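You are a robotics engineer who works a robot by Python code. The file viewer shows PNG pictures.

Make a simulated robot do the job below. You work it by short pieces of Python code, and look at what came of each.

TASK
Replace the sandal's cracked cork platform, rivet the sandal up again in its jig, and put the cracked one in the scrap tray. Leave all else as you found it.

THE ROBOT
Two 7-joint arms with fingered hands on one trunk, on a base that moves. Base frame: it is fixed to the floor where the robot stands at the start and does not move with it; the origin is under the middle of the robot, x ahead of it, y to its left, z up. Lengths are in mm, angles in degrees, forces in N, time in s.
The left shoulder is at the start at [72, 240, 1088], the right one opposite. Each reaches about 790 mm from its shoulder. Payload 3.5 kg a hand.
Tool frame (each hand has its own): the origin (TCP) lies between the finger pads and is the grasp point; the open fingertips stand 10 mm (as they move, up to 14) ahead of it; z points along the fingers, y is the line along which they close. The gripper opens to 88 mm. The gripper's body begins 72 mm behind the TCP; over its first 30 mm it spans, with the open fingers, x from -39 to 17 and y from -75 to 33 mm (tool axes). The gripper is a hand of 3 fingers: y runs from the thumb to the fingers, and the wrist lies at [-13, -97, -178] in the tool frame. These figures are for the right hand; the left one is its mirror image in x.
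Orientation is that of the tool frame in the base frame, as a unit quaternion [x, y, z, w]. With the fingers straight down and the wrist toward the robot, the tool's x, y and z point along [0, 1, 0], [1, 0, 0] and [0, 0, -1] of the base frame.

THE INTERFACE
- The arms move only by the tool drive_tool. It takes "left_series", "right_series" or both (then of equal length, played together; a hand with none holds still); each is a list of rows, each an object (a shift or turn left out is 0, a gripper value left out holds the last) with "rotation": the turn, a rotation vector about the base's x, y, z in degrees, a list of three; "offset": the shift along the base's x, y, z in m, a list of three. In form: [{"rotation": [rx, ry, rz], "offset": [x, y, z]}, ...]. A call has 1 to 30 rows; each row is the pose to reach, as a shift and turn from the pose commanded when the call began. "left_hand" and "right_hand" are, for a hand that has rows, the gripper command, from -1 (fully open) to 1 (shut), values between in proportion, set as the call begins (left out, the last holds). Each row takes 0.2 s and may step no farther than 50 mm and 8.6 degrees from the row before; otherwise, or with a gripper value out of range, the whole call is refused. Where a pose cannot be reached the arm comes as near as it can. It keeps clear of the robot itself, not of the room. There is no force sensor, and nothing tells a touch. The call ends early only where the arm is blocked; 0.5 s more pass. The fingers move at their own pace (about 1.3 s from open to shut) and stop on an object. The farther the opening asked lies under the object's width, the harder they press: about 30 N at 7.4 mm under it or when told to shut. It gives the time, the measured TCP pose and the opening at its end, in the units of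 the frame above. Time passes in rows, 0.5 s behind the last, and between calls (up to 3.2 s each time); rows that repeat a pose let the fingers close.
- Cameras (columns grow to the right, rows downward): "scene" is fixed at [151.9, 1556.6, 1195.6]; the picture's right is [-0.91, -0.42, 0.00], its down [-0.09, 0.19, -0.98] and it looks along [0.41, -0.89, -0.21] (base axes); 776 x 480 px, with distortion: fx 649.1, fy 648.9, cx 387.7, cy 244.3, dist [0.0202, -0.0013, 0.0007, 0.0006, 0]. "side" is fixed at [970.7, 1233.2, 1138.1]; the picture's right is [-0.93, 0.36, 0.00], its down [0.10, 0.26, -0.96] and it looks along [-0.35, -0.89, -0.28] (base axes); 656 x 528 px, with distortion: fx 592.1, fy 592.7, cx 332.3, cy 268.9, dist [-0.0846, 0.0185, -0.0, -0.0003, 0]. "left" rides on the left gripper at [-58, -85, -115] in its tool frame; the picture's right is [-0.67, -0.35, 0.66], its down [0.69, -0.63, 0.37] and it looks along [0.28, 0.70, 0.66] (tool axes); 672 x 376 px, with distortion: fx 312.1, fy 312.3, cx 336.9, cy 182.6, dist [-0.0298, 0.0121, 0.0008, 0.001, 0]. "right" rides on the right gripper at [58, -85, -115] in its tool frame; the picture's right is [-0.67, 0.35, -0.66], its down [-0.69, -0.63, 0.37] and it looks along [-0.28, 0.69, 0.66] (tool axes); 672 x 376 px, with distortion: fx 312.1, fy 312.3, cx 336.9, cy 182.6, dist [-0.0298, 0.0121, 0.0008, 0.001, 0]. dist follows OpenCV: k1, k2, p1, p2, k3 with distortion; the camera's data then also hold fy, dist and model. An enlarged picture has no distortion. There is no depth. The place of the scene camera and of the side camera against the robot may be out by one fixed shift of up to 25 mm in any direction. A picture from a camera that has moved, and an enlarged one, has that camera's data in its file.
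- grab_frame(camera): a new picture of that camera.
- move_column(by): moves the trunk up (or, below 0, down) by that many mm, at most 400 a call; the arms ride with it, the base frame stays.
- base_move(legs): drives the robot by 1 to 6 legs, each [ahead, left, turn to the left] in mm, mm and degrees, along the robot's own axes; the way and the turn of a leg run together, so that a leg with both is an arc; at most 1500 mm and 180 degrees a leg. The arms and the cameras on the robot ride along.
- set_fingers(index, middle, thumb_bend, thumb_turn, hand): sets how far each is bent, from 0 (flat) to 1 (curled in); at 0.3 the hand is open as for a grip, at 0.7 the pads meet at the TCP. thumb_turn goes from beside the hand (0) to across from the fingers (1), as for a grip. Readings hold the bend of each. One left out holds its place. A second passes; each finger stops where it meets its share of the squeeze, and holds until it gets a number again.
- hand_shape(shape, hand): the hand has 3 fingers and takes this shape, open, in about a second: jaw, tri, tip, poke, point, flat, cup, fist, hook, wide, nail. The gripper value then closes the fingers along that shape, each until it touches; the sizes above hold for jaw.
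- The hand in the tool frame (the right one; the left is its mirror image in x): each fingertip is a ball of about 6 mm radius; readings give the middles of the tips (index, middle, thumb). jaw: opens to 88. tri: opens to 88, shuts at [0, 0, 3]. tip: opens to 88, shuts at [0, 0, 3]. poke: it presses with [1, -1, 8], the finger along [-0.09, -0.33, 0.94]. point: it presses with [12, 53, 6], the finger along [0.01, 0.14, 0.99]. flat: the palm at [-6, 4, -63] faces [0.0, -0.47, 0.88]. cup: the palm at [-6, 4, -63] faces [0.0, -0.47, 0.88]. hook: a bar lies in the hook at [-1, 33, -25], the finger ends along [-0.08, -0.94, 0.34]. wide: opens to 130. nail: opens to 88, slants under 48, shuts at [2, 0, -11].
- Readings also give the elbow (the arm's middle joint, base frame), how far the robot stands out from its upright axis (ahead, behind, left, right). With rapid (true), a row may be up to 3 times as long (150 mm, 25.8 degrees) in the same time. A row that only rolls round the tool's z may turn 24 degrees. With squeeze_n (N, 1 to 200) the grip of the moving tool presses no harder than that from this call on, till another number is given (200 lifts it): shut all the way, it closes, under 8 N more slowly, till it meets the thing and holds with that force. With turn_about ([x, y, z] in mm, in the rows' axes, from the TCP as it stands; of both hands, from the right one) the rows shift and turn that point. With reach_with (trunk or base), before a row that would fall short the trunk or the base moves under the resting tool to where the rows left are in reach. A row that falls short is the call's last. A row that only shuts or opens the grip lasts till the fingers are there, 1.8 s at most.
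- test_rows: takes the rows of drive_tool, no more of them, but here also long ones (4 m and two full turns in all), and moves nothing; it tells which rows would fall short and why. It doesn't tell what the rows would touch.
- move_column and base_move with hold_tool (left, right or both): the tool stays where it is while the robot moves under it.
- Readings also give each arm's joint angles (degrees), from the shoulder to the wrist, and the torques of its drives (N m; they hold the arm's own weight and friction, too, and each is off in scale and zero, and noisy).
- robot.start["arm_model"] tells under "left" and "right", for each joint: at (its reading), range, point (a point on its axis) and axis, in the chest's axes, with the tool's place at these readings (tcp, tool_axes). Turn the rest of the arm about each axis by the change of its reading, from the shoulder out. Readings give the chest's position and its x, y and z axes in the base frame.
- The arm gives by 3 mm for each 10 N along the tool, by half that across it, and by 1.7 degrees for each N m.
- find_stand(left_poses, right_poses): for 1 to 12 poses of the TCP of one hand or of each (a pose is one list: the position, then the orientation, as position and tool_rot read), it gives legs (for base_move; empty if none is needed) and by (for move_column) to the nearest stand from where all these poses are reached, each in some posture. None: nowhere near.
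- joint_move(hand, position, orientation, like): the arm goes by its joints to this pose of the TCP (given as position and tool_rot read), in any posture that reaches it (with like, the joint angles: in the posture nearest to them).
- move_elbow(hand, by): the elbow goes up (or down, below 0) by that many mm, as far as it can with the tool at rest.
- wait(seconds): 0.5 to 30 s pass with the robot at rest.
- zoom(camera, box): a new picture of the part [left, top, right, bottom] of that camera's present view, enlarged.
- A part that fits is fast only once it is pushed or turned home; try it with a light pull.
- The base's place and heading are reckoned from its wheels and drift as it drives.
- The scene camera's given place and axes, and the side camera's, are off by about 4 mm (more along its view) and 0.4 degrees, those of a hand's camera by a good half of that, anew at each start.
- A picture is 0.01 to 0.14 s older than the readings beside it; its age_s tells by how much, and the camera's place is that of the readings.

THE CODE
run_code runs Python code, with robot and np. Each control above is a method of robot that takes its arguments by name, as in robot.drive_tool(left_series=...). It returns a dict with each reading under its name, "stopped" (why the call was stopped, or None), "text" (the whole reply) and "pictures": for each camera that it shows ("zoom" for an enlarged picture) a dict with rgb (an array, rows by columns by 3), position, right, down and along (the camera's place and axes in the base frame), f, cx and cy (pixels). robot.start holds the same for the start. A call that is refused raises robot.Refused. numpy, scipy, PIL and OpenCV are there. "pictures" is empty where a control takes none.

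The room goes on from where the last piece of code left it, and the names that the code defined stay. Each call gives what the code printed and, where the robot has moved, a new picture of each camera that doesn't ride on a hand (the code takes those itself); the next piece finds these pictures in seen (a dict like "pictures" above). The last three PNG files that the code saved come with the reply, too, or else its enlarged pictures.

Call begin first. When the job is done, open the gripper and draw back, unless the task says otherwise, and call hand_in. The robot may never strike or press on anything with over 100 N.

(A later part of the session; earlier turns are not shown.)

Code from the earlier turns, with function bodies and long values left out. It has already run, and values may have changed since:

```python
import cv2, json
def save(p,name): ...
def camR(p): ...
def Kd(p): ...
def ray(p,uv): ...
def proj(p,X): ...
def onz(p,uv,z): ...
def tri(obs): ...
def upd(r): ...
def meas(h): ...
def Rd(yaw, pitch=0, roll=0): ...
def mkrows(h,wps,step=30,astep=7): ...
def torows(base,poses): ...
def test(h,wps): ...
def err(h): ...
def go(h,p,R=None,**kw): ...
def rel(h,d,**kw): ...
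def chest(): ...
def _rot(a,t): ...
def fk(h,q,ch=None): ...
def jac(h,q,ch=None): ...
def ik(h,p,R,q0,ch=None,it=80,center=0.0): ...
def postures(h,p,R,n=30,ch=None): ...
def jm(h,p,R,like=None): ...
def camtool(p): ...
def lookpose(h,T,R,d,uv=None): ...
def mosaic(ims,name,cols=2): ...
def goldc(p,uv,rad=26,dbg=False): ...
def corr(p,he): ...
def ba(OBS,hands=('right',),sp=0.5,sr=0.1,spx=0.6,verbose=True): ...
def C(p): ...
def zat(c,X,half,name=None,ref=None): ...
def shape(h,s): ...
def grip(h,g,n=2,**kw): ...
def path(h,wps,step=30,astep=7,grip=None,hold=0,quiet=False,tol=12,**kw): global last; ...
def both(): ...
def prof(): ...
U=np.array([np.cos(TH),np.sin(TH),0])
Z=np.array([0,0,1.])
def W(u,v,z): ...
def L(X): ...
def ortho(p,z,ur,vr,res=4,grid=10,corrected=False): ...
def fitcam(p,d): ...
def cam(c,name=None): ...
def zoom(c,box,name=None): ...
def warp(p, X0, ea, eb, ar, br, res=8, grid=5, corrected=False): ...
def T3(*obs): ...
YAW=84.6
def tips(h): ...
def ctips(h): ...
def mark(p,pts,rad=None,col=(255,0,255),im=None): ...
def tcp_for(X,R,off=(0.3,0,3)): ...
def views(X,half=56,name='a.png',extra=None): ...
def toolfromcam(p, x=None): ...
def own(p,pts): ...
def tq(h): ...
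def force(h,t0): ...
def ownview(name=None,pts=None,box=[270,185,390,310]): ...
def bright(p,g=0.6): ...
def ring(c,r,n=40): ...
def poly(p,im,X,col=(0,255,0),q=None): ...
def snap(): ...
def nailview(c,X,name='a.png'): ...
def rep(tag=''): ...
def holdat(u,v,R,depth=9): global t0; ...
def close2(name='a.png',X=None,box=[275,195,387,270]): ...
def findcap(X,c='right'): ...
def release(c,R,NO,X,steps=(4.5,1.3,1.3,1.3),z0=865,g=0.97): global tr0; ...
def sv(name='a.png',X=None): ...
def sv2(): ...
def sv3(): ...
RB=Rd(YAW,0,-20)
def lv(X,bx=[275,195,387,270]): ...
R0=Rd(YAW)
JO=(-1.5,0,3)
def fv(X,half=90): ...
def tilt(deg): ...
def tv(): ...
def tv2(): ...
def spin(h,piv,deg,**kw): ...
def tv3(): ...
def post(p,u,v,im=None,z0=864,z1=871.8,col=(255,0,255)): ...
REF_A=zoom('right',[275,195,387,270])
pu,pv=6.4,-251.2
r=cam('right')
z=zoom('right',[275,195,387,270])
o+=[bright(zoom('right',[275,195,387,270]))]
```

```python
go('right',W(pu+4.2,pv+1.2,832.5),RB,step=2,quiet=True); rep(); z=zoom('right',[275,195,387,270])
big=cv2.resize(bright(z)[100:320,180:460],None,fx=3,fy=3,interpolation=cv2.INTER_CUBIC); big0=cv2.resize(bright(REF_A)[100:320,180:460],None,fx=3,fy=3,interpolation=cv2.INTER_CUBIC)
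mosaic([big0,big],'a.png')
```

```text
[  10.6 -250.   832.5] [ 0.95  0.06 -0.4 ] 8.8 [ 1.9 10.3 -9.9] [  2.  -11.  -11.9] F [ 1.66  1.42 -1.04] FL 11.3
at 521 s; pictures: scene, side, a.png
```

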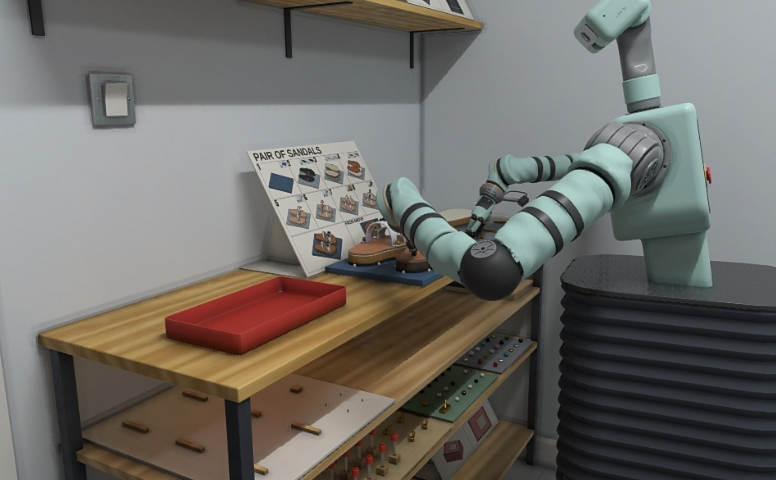

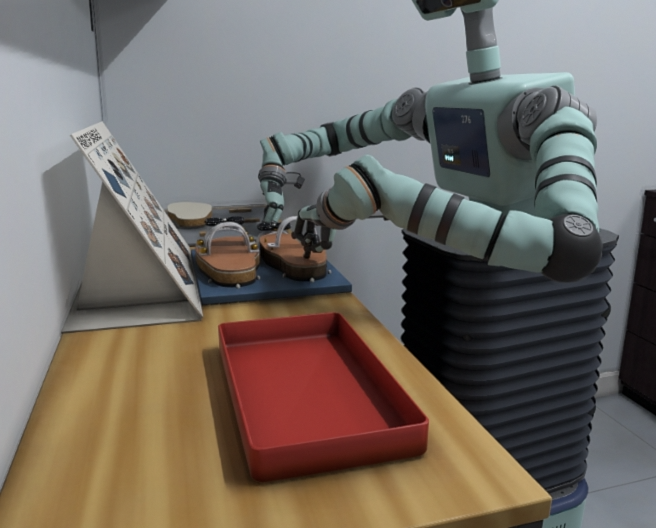

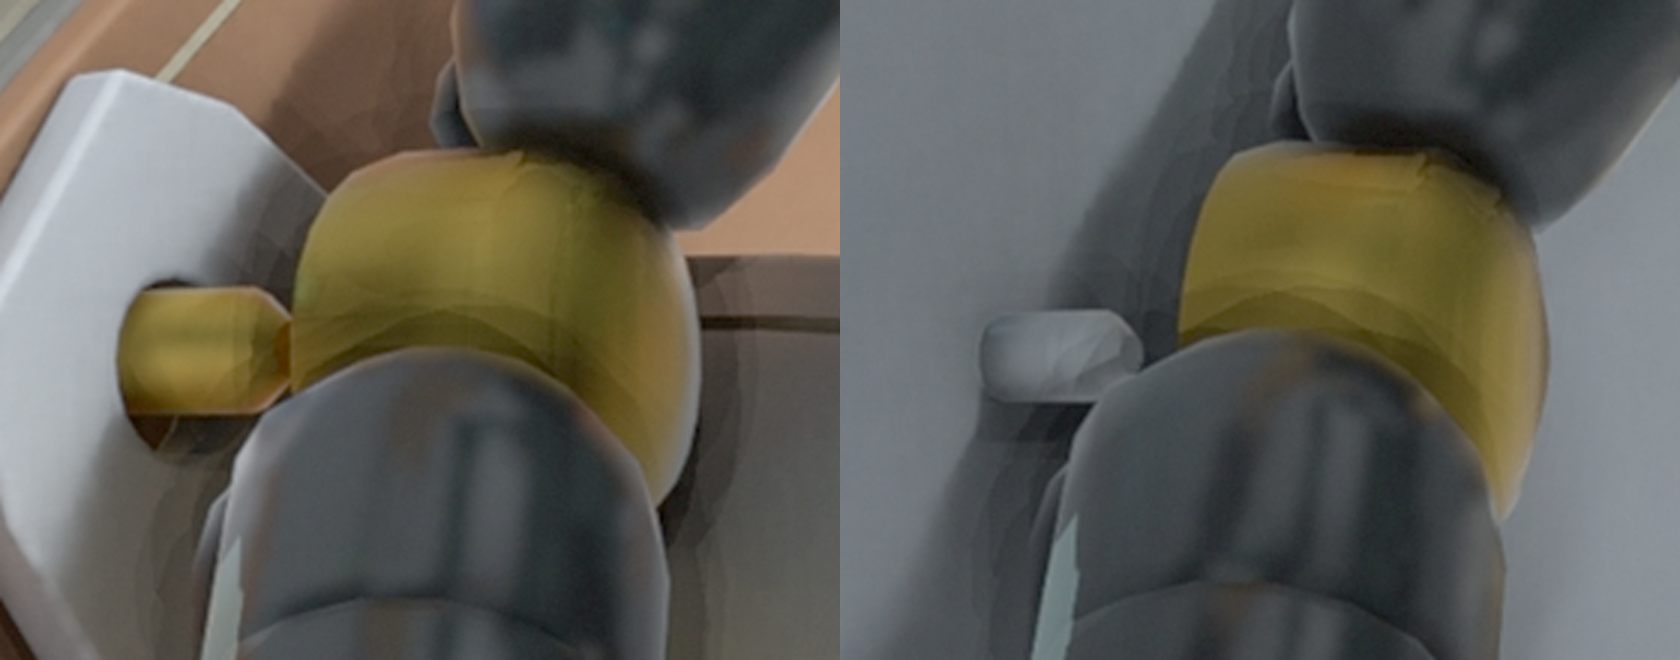

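```python
def crop(z,k=2): return cv2.resize(bright(z)[100:320,170:470],None,fx=k,fy=k,interpolation=cv2.INTER_CUBIC)
o=[]
for zz in (832.5,829.5,828):
    go('right',W(pu+3.9,pv-0.4,zz),RB,step=1.5,quiet=True); rep(); o.append(crop(zoom('right',[275,195,387,270])))
mosaic(o,'a.png',3)
```

```text
[  10.3 -251.6  832.5] [ 1.6   0.52 -0.1 ] 8.8 [ 1.9 10.3 -9.9] [  2.  -11.  -11.9] F [ 2.9   1.93 -1.31] FL 11.6
 [  10.3 -251.6  829.5] [-0.    1.42  0.3 ] 8.8 [ 1.9 10.3 -9.9] [  2.  -11.  -11.9] F [ 2.78  1.79 -1.17] FL 11.5
 [  10.3 -251.6  828. ] [-0.1   0.02  0.3 ] 8.8 [ 1.9 10.3 -9.9] [  2.  -11.  -11.9] F [1.08 0.65 0.2 ] FL 10.5
at 522 s; pictures: scene, side, a.png
```

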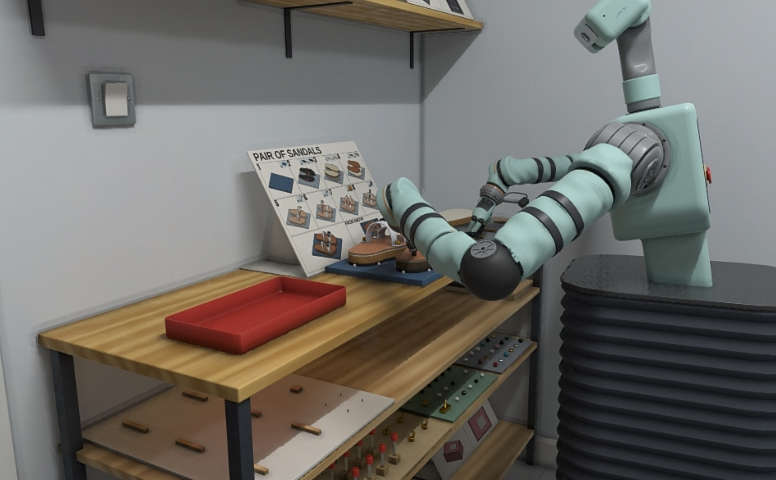

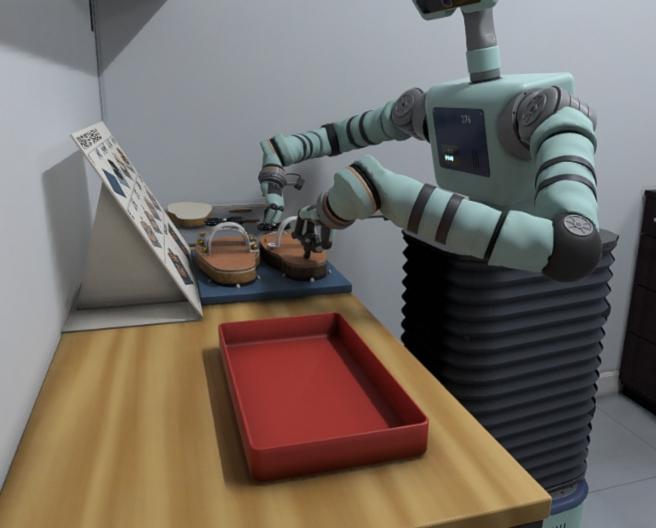

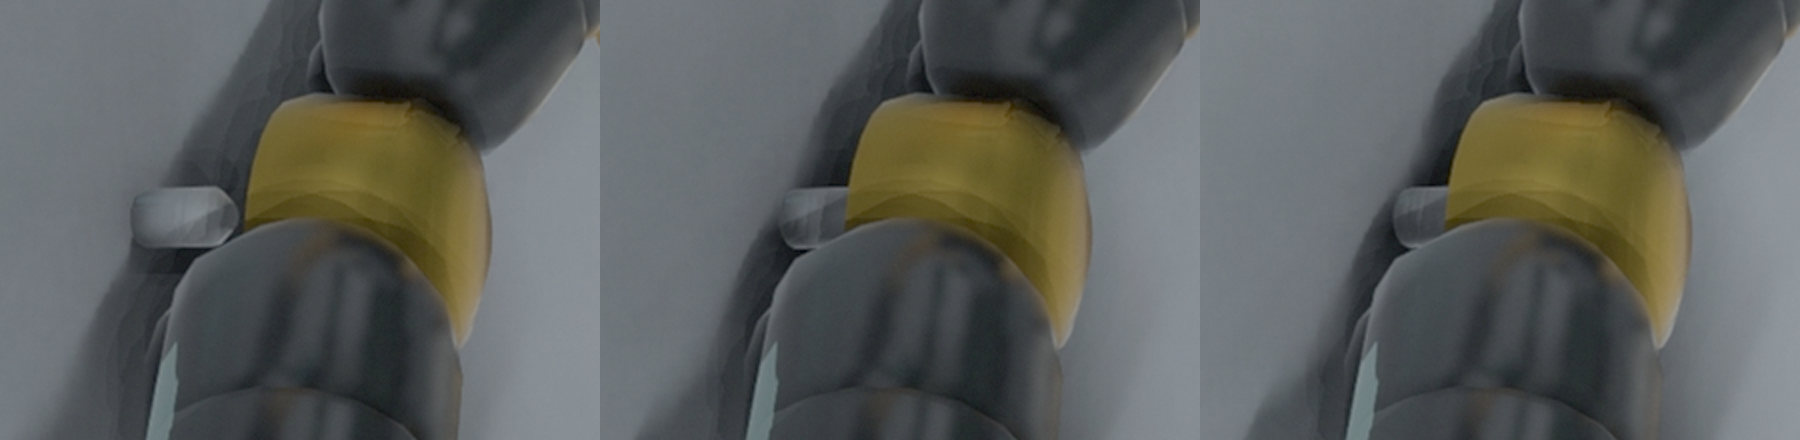

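```python
o=[]
for zz in (827,826):
    go('right',W(pu+3.9,pv-0.4,zz),RB,step=1.5,quiet=True); rep(); o.append(crop(zoom('right',[275,195,387,270])))
mosaic(o,'a.png',3)
```

```text
[  10.3 -251.6  827. ] [0.4  0.72 0.1 ] 8.8 [ 1.9 10.3 -9.9] [  2.  -11.  -11.9] F [ 2.74  1.89 -1.41] FL 11.5
 [  10.3 -251.6  826. ] [1.1  0.32 0.  ] 8.8 [ 1.9 10.3 -9.9] [  2.  -11.  -11.9] F [ 2.75  2.03 -1.08] FL 11.7
at 523 s; pictures: scene, side, a.png
```

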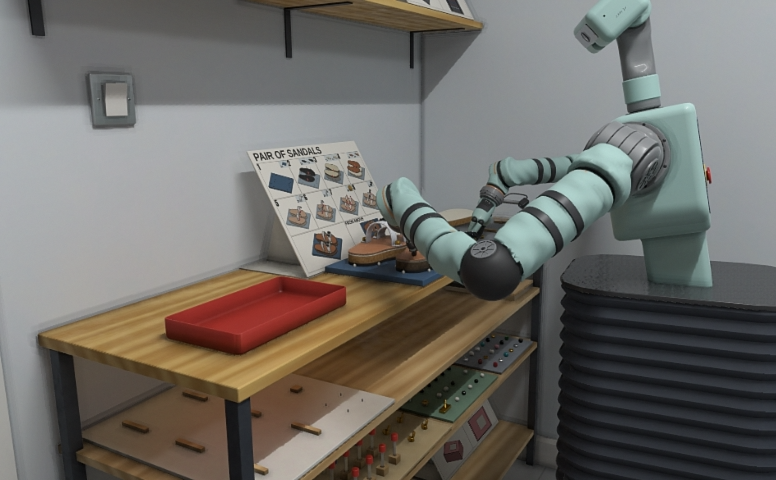

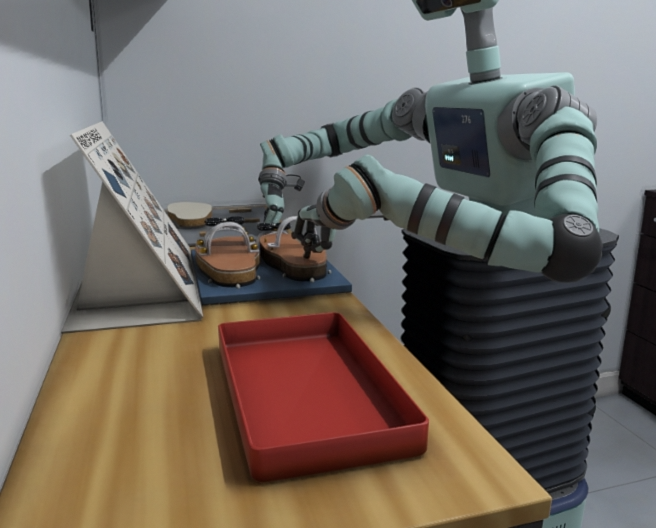

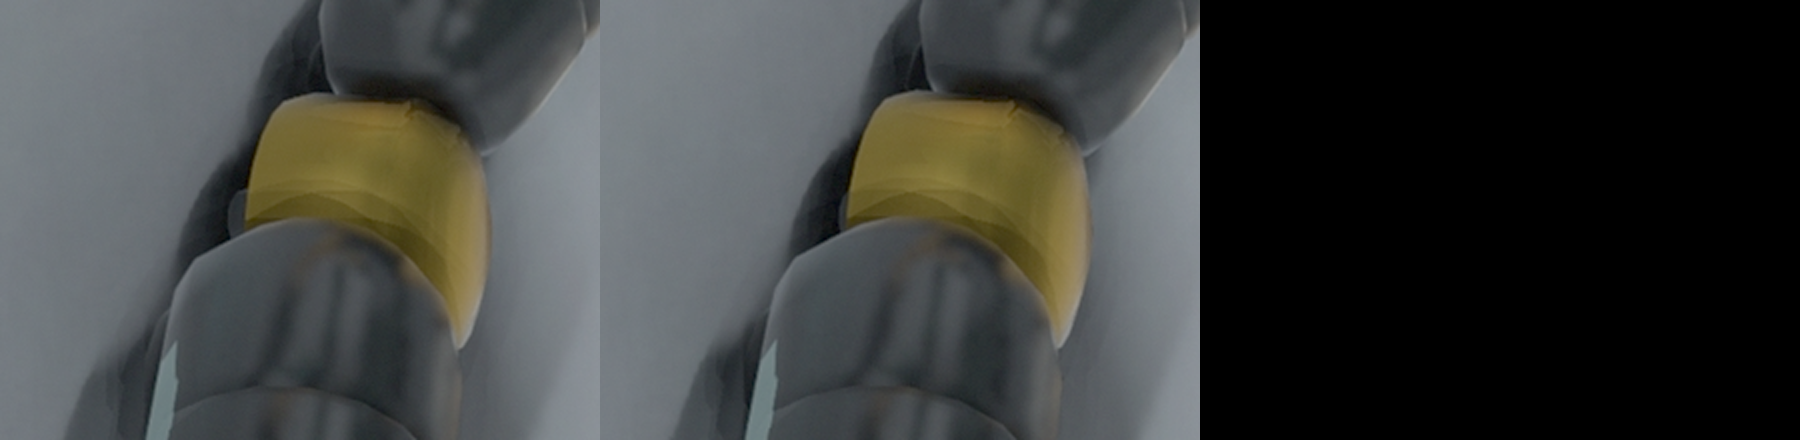

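```python
grip('right',0.6,n=4,squeeze_n=5); o=[bright(zoom('right',[275,195,387,270]))]
rel('right',[0,0,25],step=3); o.append(bright(zoom('right',[255,175,407,290])))
go('right',W(20,-240,915),R0,step=10)
r=cam('right'); o.append(bright(r))
for k,(u,v) in {'A':(6.4,-251.2),'C':(56.4,-251.2)}.items():
    try: print(k,findcap(W(u,v,832.5))[:2])
    except Exception as e: print(k,e)
mosaic(o,'a.png')
```

```text
right grip 0.6 w 17.5 [[2.5, 13.9, -9.9], [-6.5, -3.2, -45.4], [1.2, -15.1, -11.9]] [0.72, 0.97, 0.5, 1.0]
right at [647.7 -22.1 850.9] err [ 0.2   0.62 -0.1 ] [-0.19  0.18 -0.1 ] w 18.7
right at [658.1 -12.  914.5] err [-0.15  0.09 -0.5 ] [-0.01 -0.23  0.13] w 18.7
A (array([   6.91, -252.24,  832.5 ]), np.float64(64.29139277918767))
C (array([  56.1 , -252.47,  832.5 ]), np.float64(60.73331188369356))
at 529 s; pictures: scene, side, a.png
```

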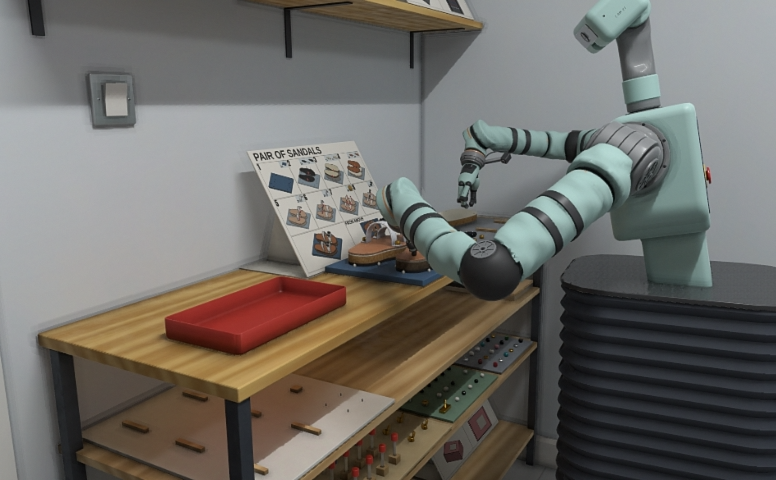

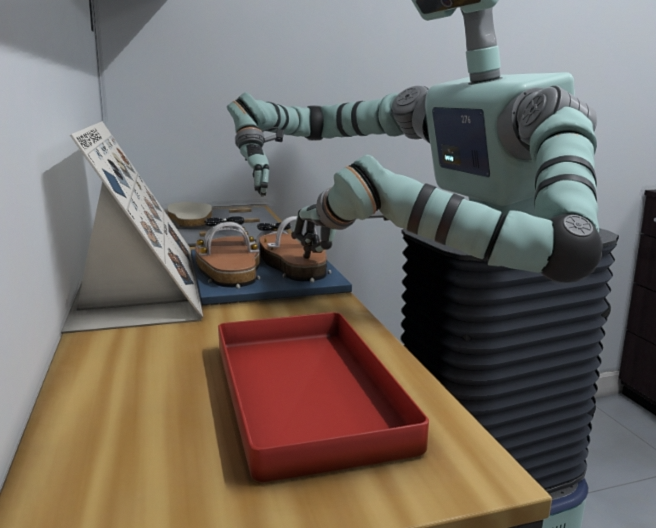

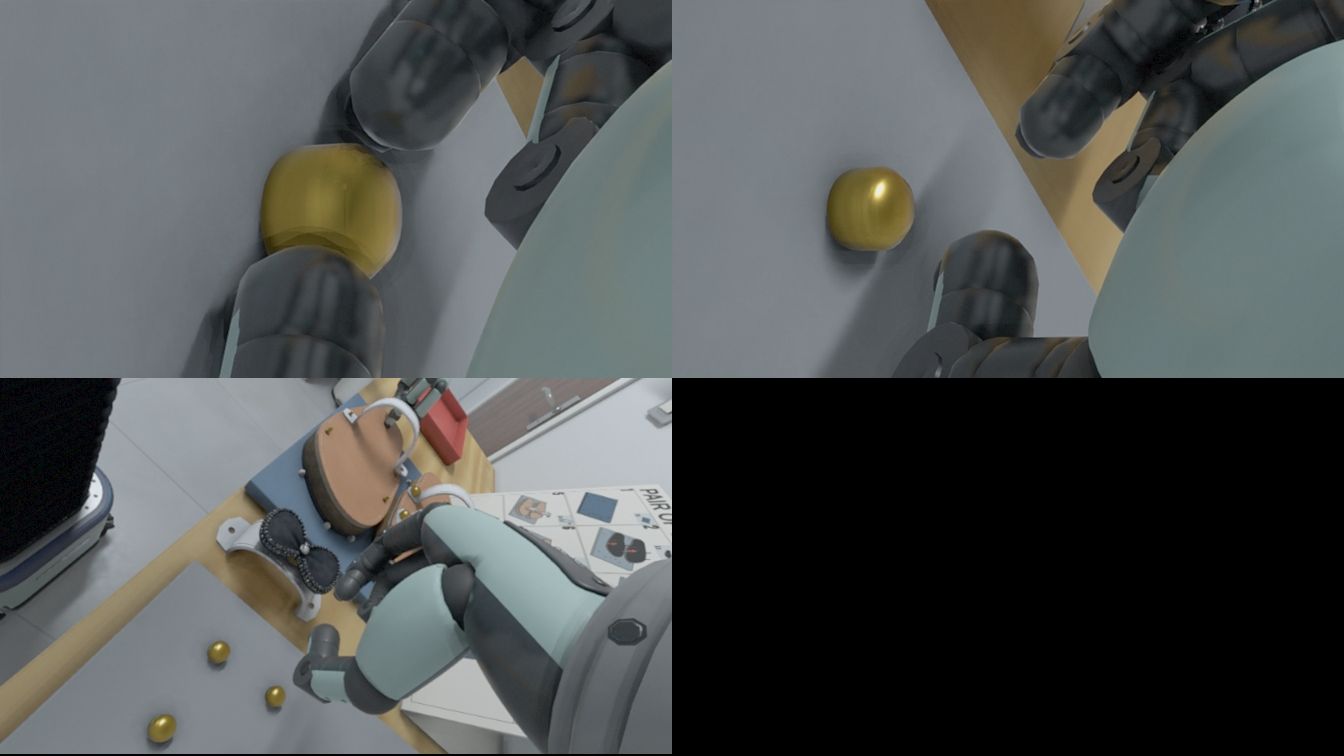

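```python
go('right',W(10,-150,960),R0,step=15,quiet=True)
shape('right','jaw'); grip('right',0.15,n=3,squeeze_n=5)
go('right',W(-2,30,960),R0,step=15)
s=zat('side',W(0,30,895),55); l=zat('left',W(0,35,895),110); r=zat('right',W(0,25,900),100)
o=[bright(warp(s,W(0,42,0),-U,Z,(-60,50),(860,930),res=6)),bright(warp(l,W(0,42,0),-U,Z,(-60,50),(860,930),res=6)),bright(warp(r,W(0,20,0),-U,Z,(-60,50),(860,930),res=6))]
mosaic(o+[bright(r)],'a.png')
```

```text
jaw [[3.9, 49.0, 2.2], [-8.1, 45.5, 4.4], [1.0, -47.6, 2.3]] 81.5 [0.3, 0.34, 0.33, 0.97]
right grip 0.15 w 36.9 [[5.0, 23.7, 3.8], [-9.0, 23.3, 3.4], [0.3, -25.0, 1.7]] [0.53, 0.54, 0.52, 1.0]
right at [661.2 259.3 959. ] err [-0.56  0.51 -1.  ] [-0.02 -0.34  0.13] w 36.9
at 537 s; pictures: scene, side, a.png
```

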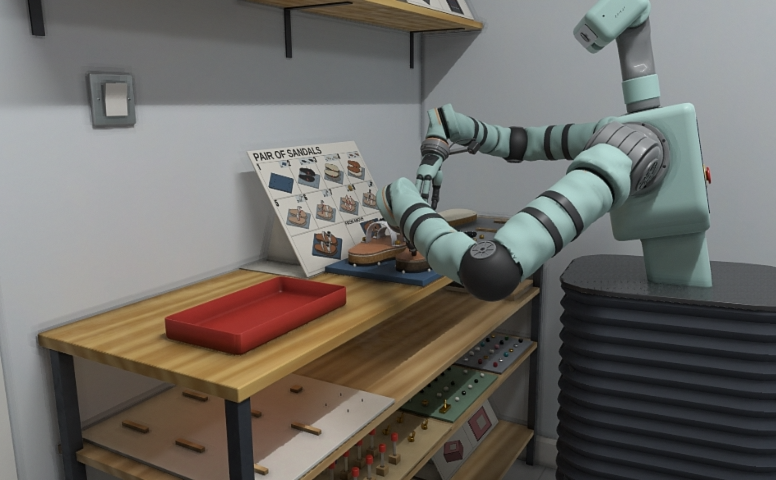

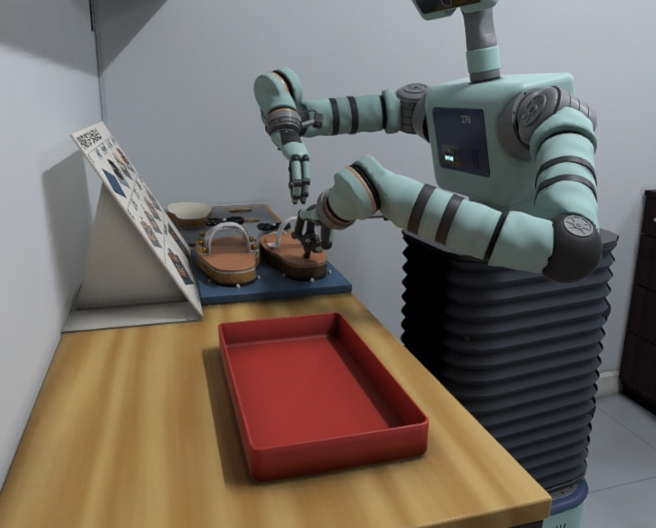

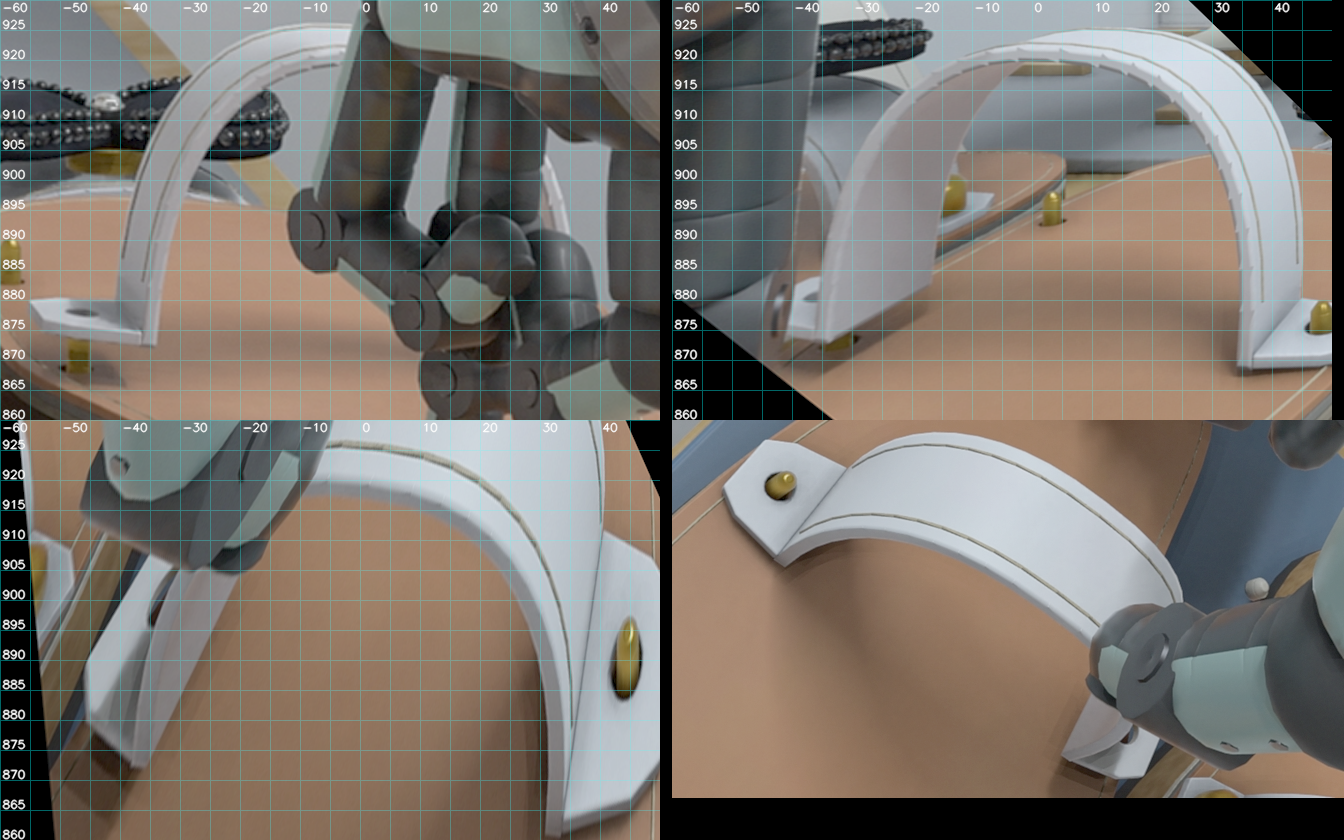

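```python
Rs=Rd(YAW+2)
go('right',tcp_for(W(-1.5,30.8,935),Rs,JO),Rs,step=8,quiet=True); grip('right',0.3,n=2,squeeze_n=5)
go('right',tcp_for(W(-1.5,30.8,919),Rs,JO),Rs,step=4); tr0=tq('right')
def sv(X=None,half=100):
    X=W(0,32,900) if X is None else X
    return [bright(zoom('right',[200,140,440,275])),bright(zat('left',X,half))]
o=sv()
grip('right',0.6,n=5,squeeze_n=4); rep(); o+=sv()
mosaic(o,'a.png')
```

```text
right grip 0.3 w 30.9 [[4.8, 21.1, 3.3], [-9.0, 22.1, 2.8], [-0.2, -20.4, 1.6]] [0.57, 0.56, 0.56, 1.0]
right at [659.8 259.9 921.5] err [-1.03  0.28 -0.5 ] [-0.34  0.12 -0.27] w 31.2
right grip 0.6 w 19.4 [[5.4, 14.9, 3.4], [-9.3, 16.3, 3.6], [1.1, -16.2, 2.4]] [0.62, 0.61, 0.62, 1.0]
 [ -3.    30.75 922.  ] [-1.03  0.38 -0.2 ] 19.4 [ 5.4 14.9  3.4] [  1.1 -16.2   2.4] F [-0.3   0.06  0.21] FL 11.1
at 542 s; pictures: scene, side, a.png
```

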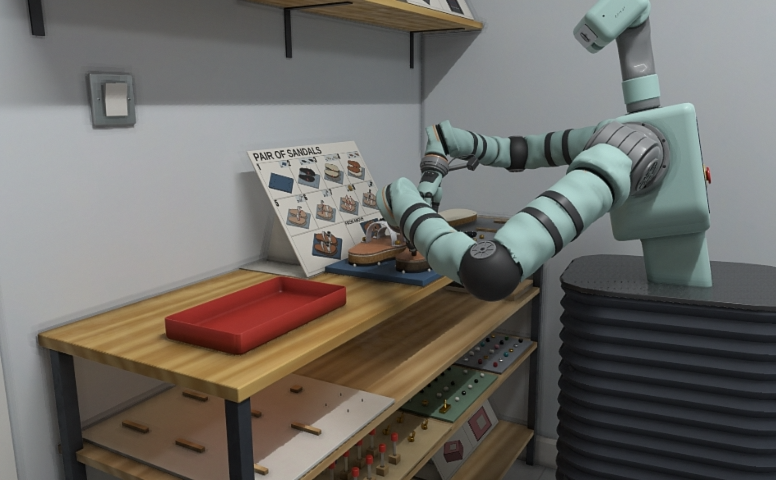

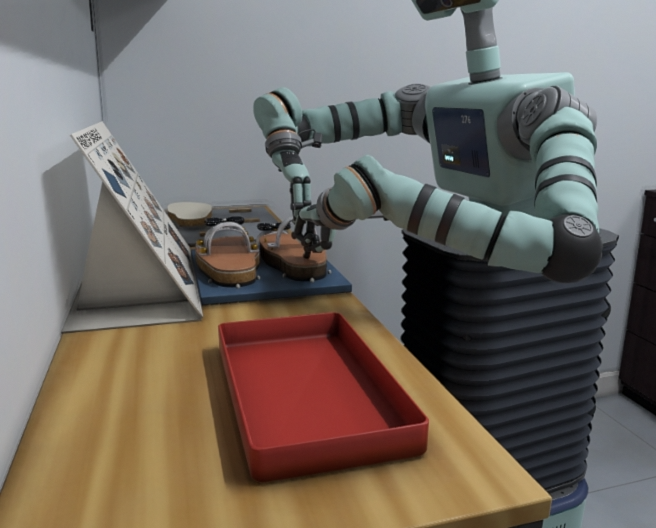

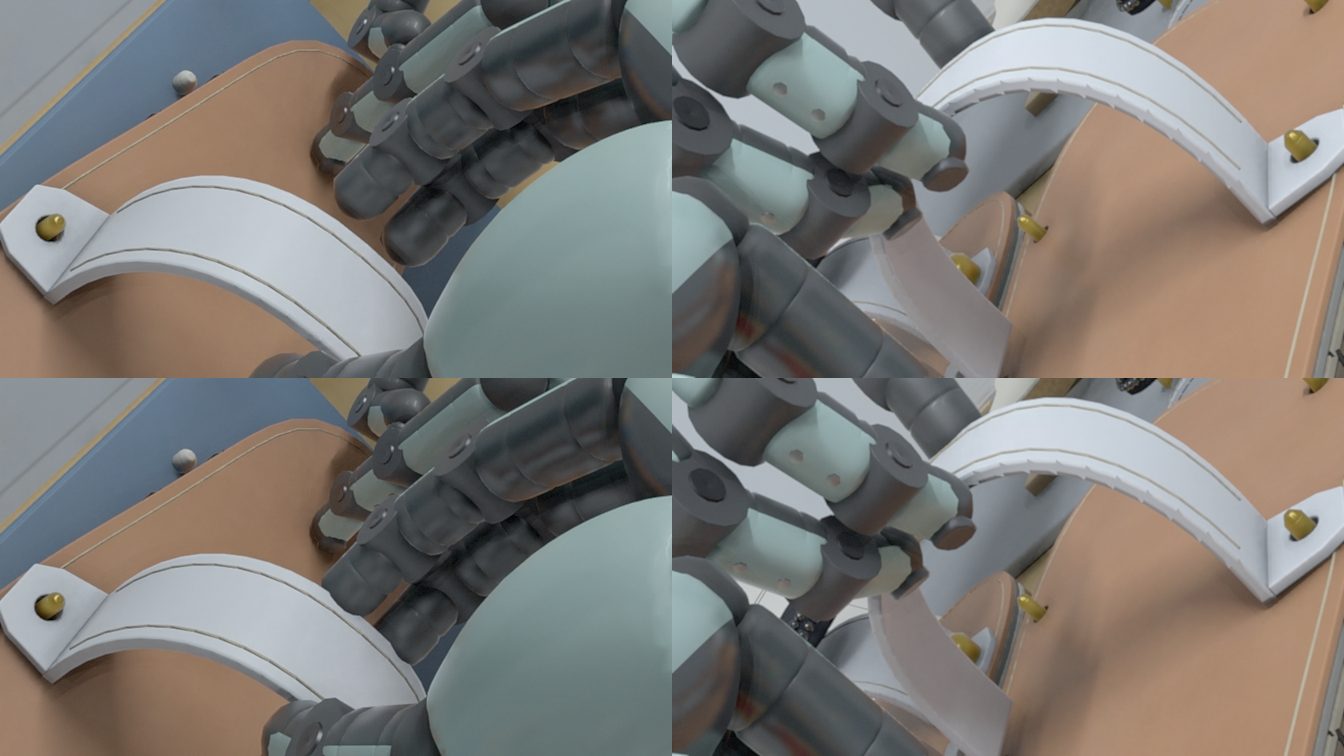

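```python
grip('right',0.68,n=4,squeeze_n=5); rep(); o=sv()
rel('right',[0,0,4],step=1.5); rep(); o+=sv()
mosaic(o,'a.png')
```

```text
right grip 0.68 w 19.1 [[5.4, 14.9, 3.4], [-8.6, 15.4, 3.7], [1.1, -16.2, 2.4]] [0.62, 0.62, 0.62, 1.0]
 [ -3.    30.75 922.  ] [-1.03  0.38 -0.2 ] 19.1 [ 5.4 14.9  3.4] [  1.1 -16.2   2.4] F [ 0.09  0.75 -0.1 ] FL 11.5
right at [660.1 260.3 925.8] err [-0.73  0.68 -0.2 ] [-0.34  0.01 -0.27] w 19.1
 [ -3.    30.75 926.  ] [-0.73  0.68 -0.2 ] 19.1 [ 5.4 14.9  3.4] [  1.1 -16.2   2.4] F [-0.18  1.49 -0.85] FL 11.1
at 544 s; pictures: scene, side, a.png
```

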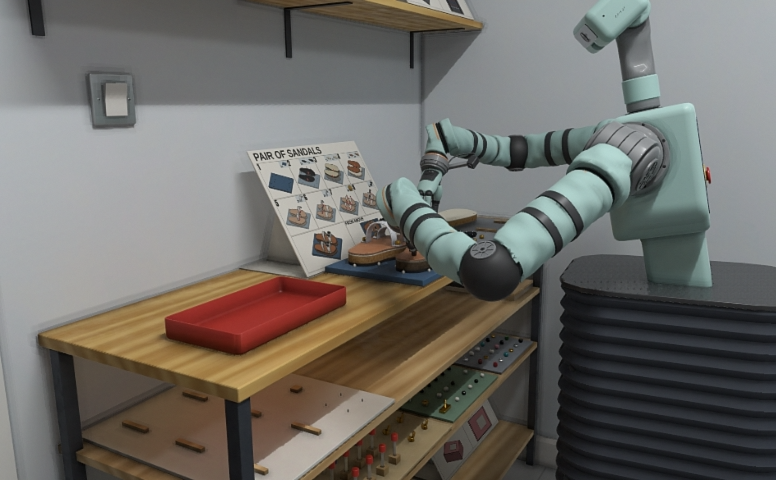

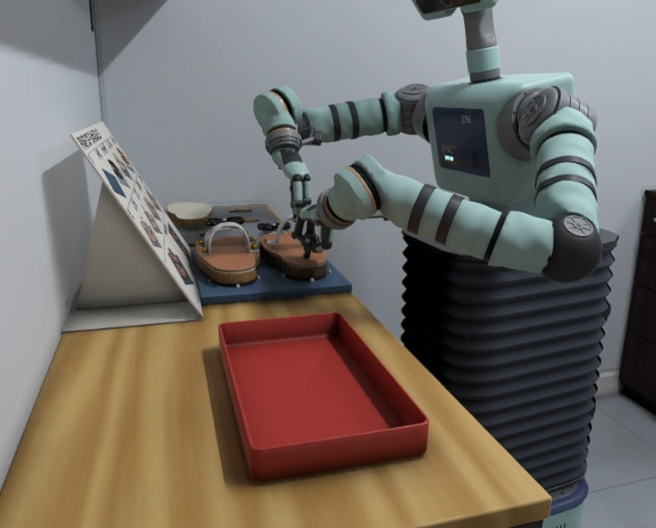

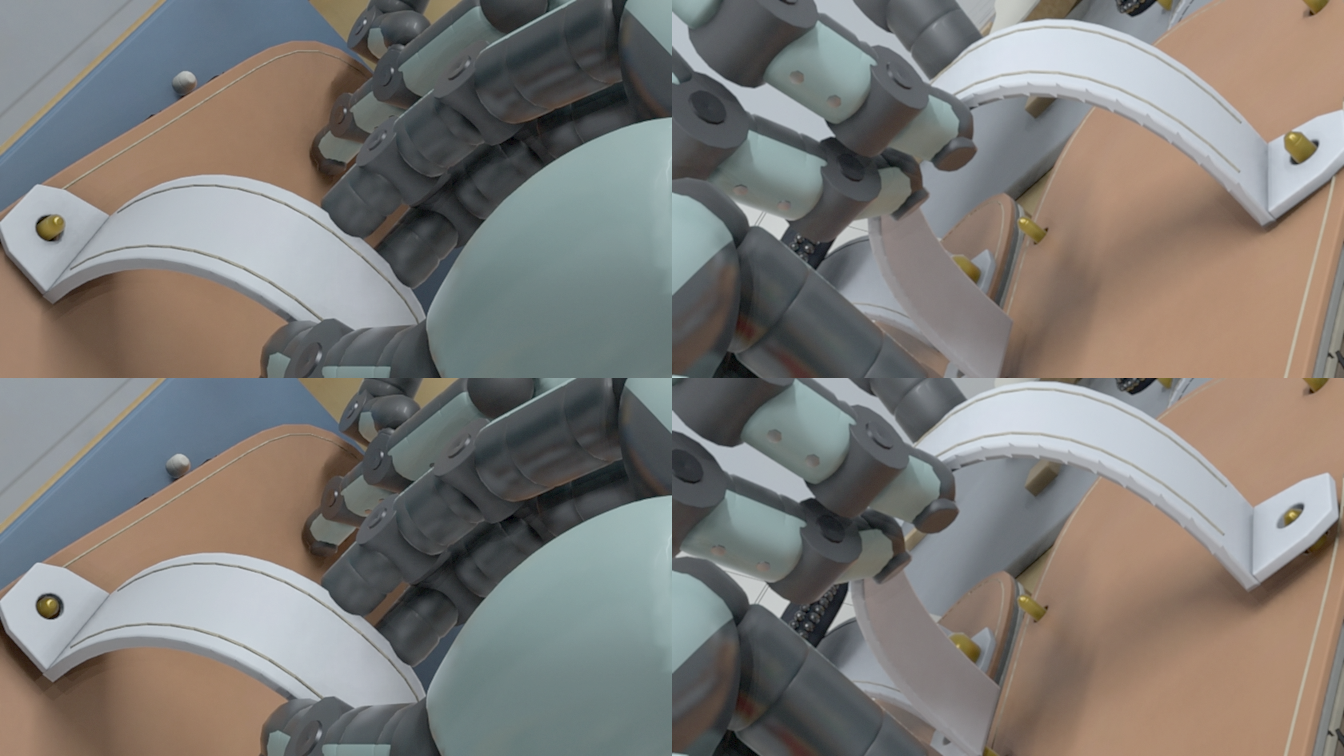

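```python
rel('right',[0,0,8],step=2,quiet=True); rel('right',[0,0,25],step=6,quiet=True)
go('right',W(0,10,965),Rd(YAW,0,4.5),step=8,astep=2,quiet=True); rep()
s=zat('side',W(0,10,930),60)
go('right',W(0,-160,965),None,step=14,quiet=True)
go('right',W(120,-170,965),None,step=14,quiet=True)
go('right',W(120,-170,900),None,step=8,quiet=True); rep()
r=cam('right')
mosaic([bright(s),bright(r),ortho(r,819,(40,200),(-230,-110),res=3)],'a.png')
```

```text
[ -0.  10. 965.] [ 0.33 -1.09  0.9 ] 19.1 [ 5.4 14.9  3.4] [  1.1 -16.2   2.4] F [-0.76  0.58 -0.55] FL 11.7
 [ 120. -170.  900.] [ 0.3  -0.49  1.  ] 19.0 [ 5.4 14.9  3.4] [ -0.4 -14.9   2.2] F [ 3.7   3.75 -3.4 ] FL 11.9
at 555 s; pictures: scene, side, a.png
```

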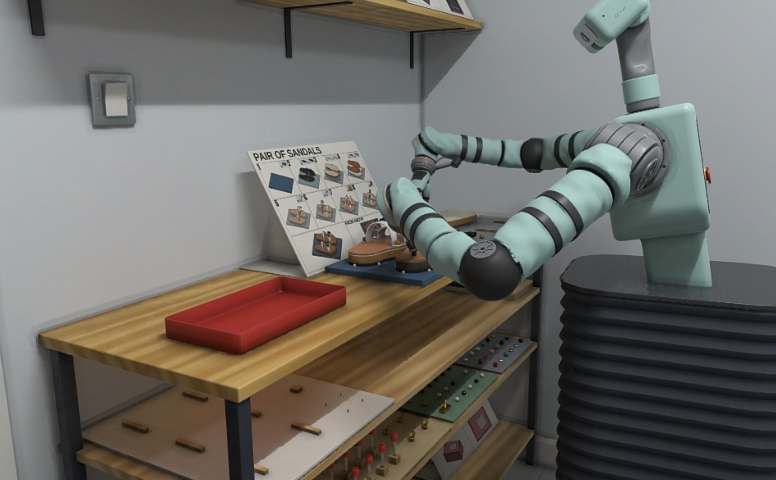

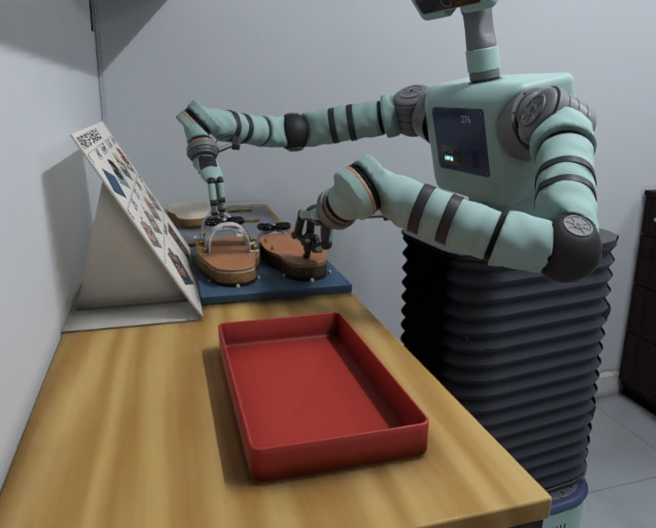

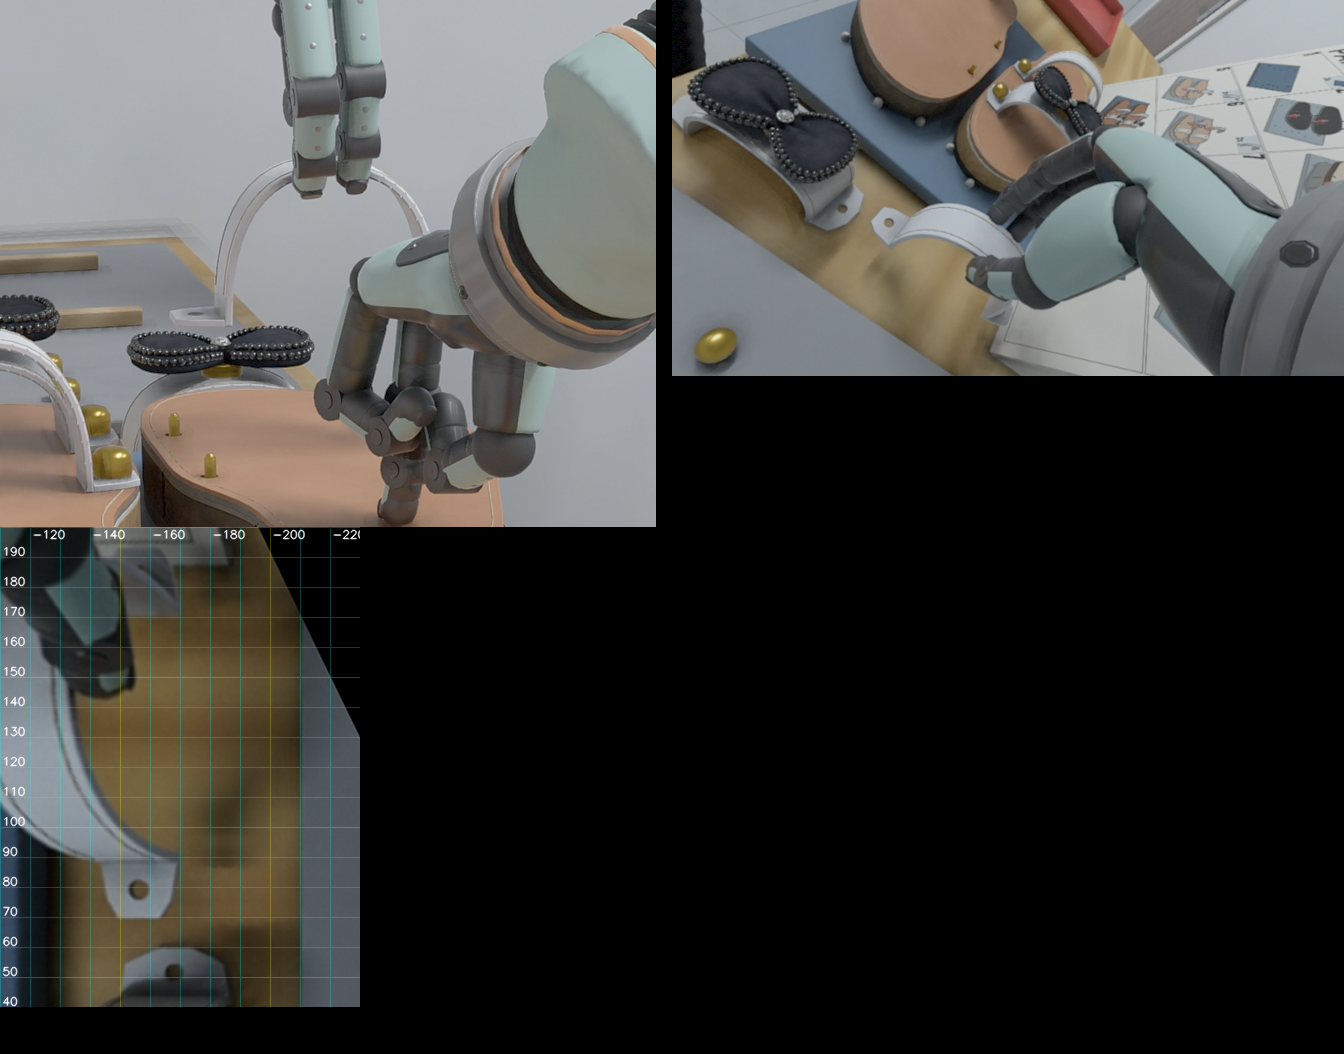

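```python
go('right',W(120,-170,880),None,step=5,quiet=True); tr0=tq('right'); o=[bright(zoom('right',[170,150,410,340]))]
go('right',W(120,-170,872.8),None,step=2,quiet=True); rep(); o.append(bright(zoom('right',[170,150,410,340])))
grip('right',0.3,n=4,squeeze_n=5); o.append(bright(zoom('right',[170,150,410,340])))
rel('right',[0,0,40],step=6); o.append(bright(cam('right')))
mosaic(o,'a.png')
```

```text
[ 120.  -170.   872.8] [-0.2   0.01  0.8 ] 19.5 [ 5.4 14.9  3.4] [  0.  -15.9   1.9] F [-0.83 -1.23  1.53] FL 11.6
right grip 0.3 w 28.9 [[5.0, 21.4, 2.8], [-9.0, 21.4, 3.7], [-0.1, -21.7, 2.3]] [0.56, 0.56, 0.57, 1.0]
right at [765.   49.7 913.9] err [0.6  1.51 1.1 ] [-0.21 -0.01  0.02] w 28.9
at 561 s; pictures: scene, side, a.png
```

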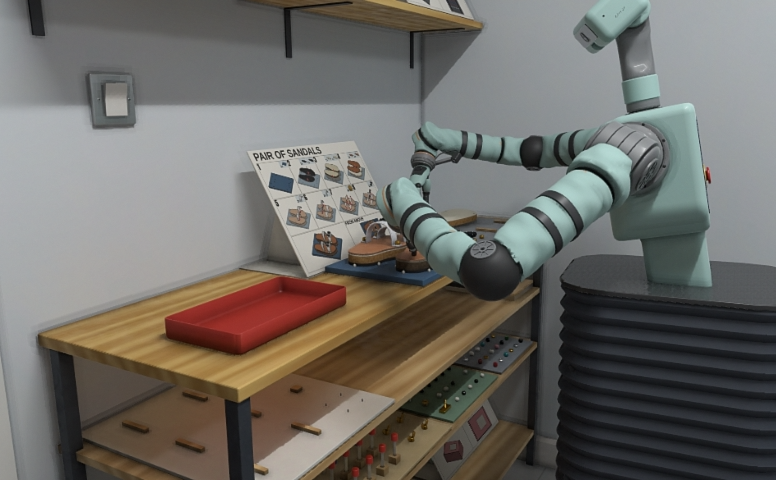

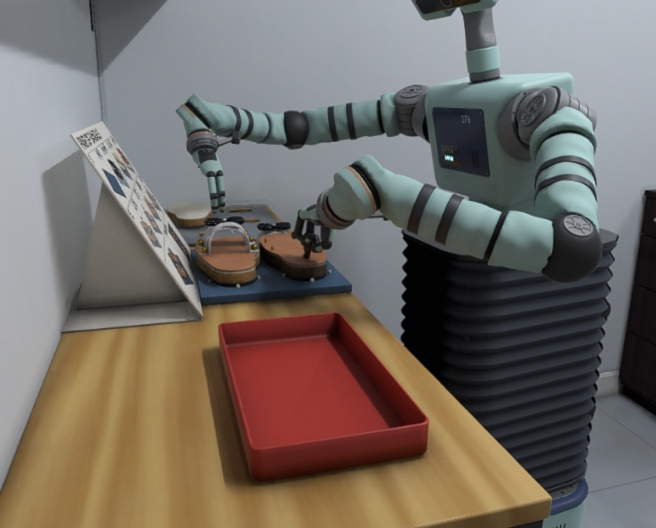

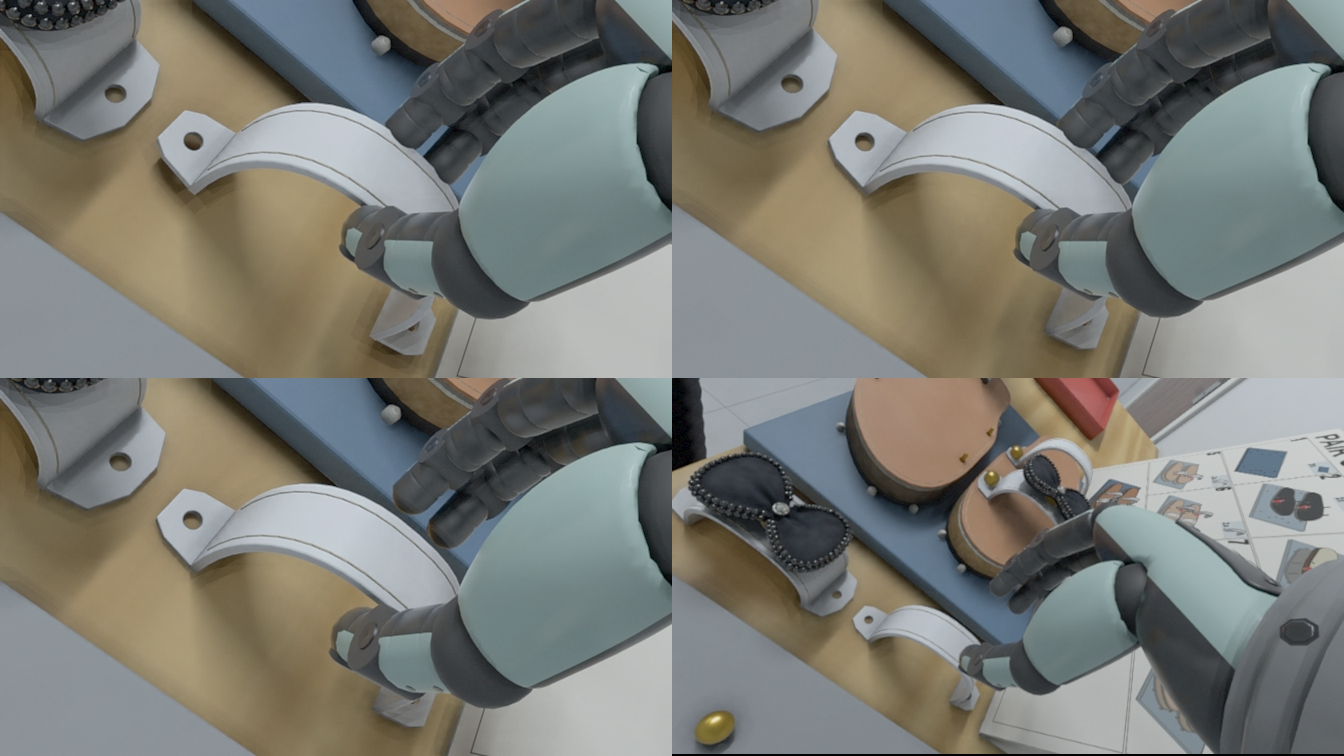

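```python
rel('left',[0,0,14],step=3,quiet=True); go('left',W(-2,150,930),None,step=12,quiet=True)
go('left',W(0,260,980),None,step=15,quiet=True)
go('right',W(100,-150,975),R0,step=15,quiet=True)
V={}
go('right',W(75,75,1000),R0,step=18); V['r1']=cam('right')
im=ortho(V['r1'],864,(-75,85),(-115,160),res=4)
mosaic([bright(V['r1']),bright(cam('left'))],'b.png'); save(bright(im),'a.png')
```

```text
right at [744.  298.3 999.6] err [ 1.35  1.96 -0.4 ] [ 0.01  0.23 -0.1 ] w 28.9
at 571 s; pictures: scene, side, b.png, a.png
```

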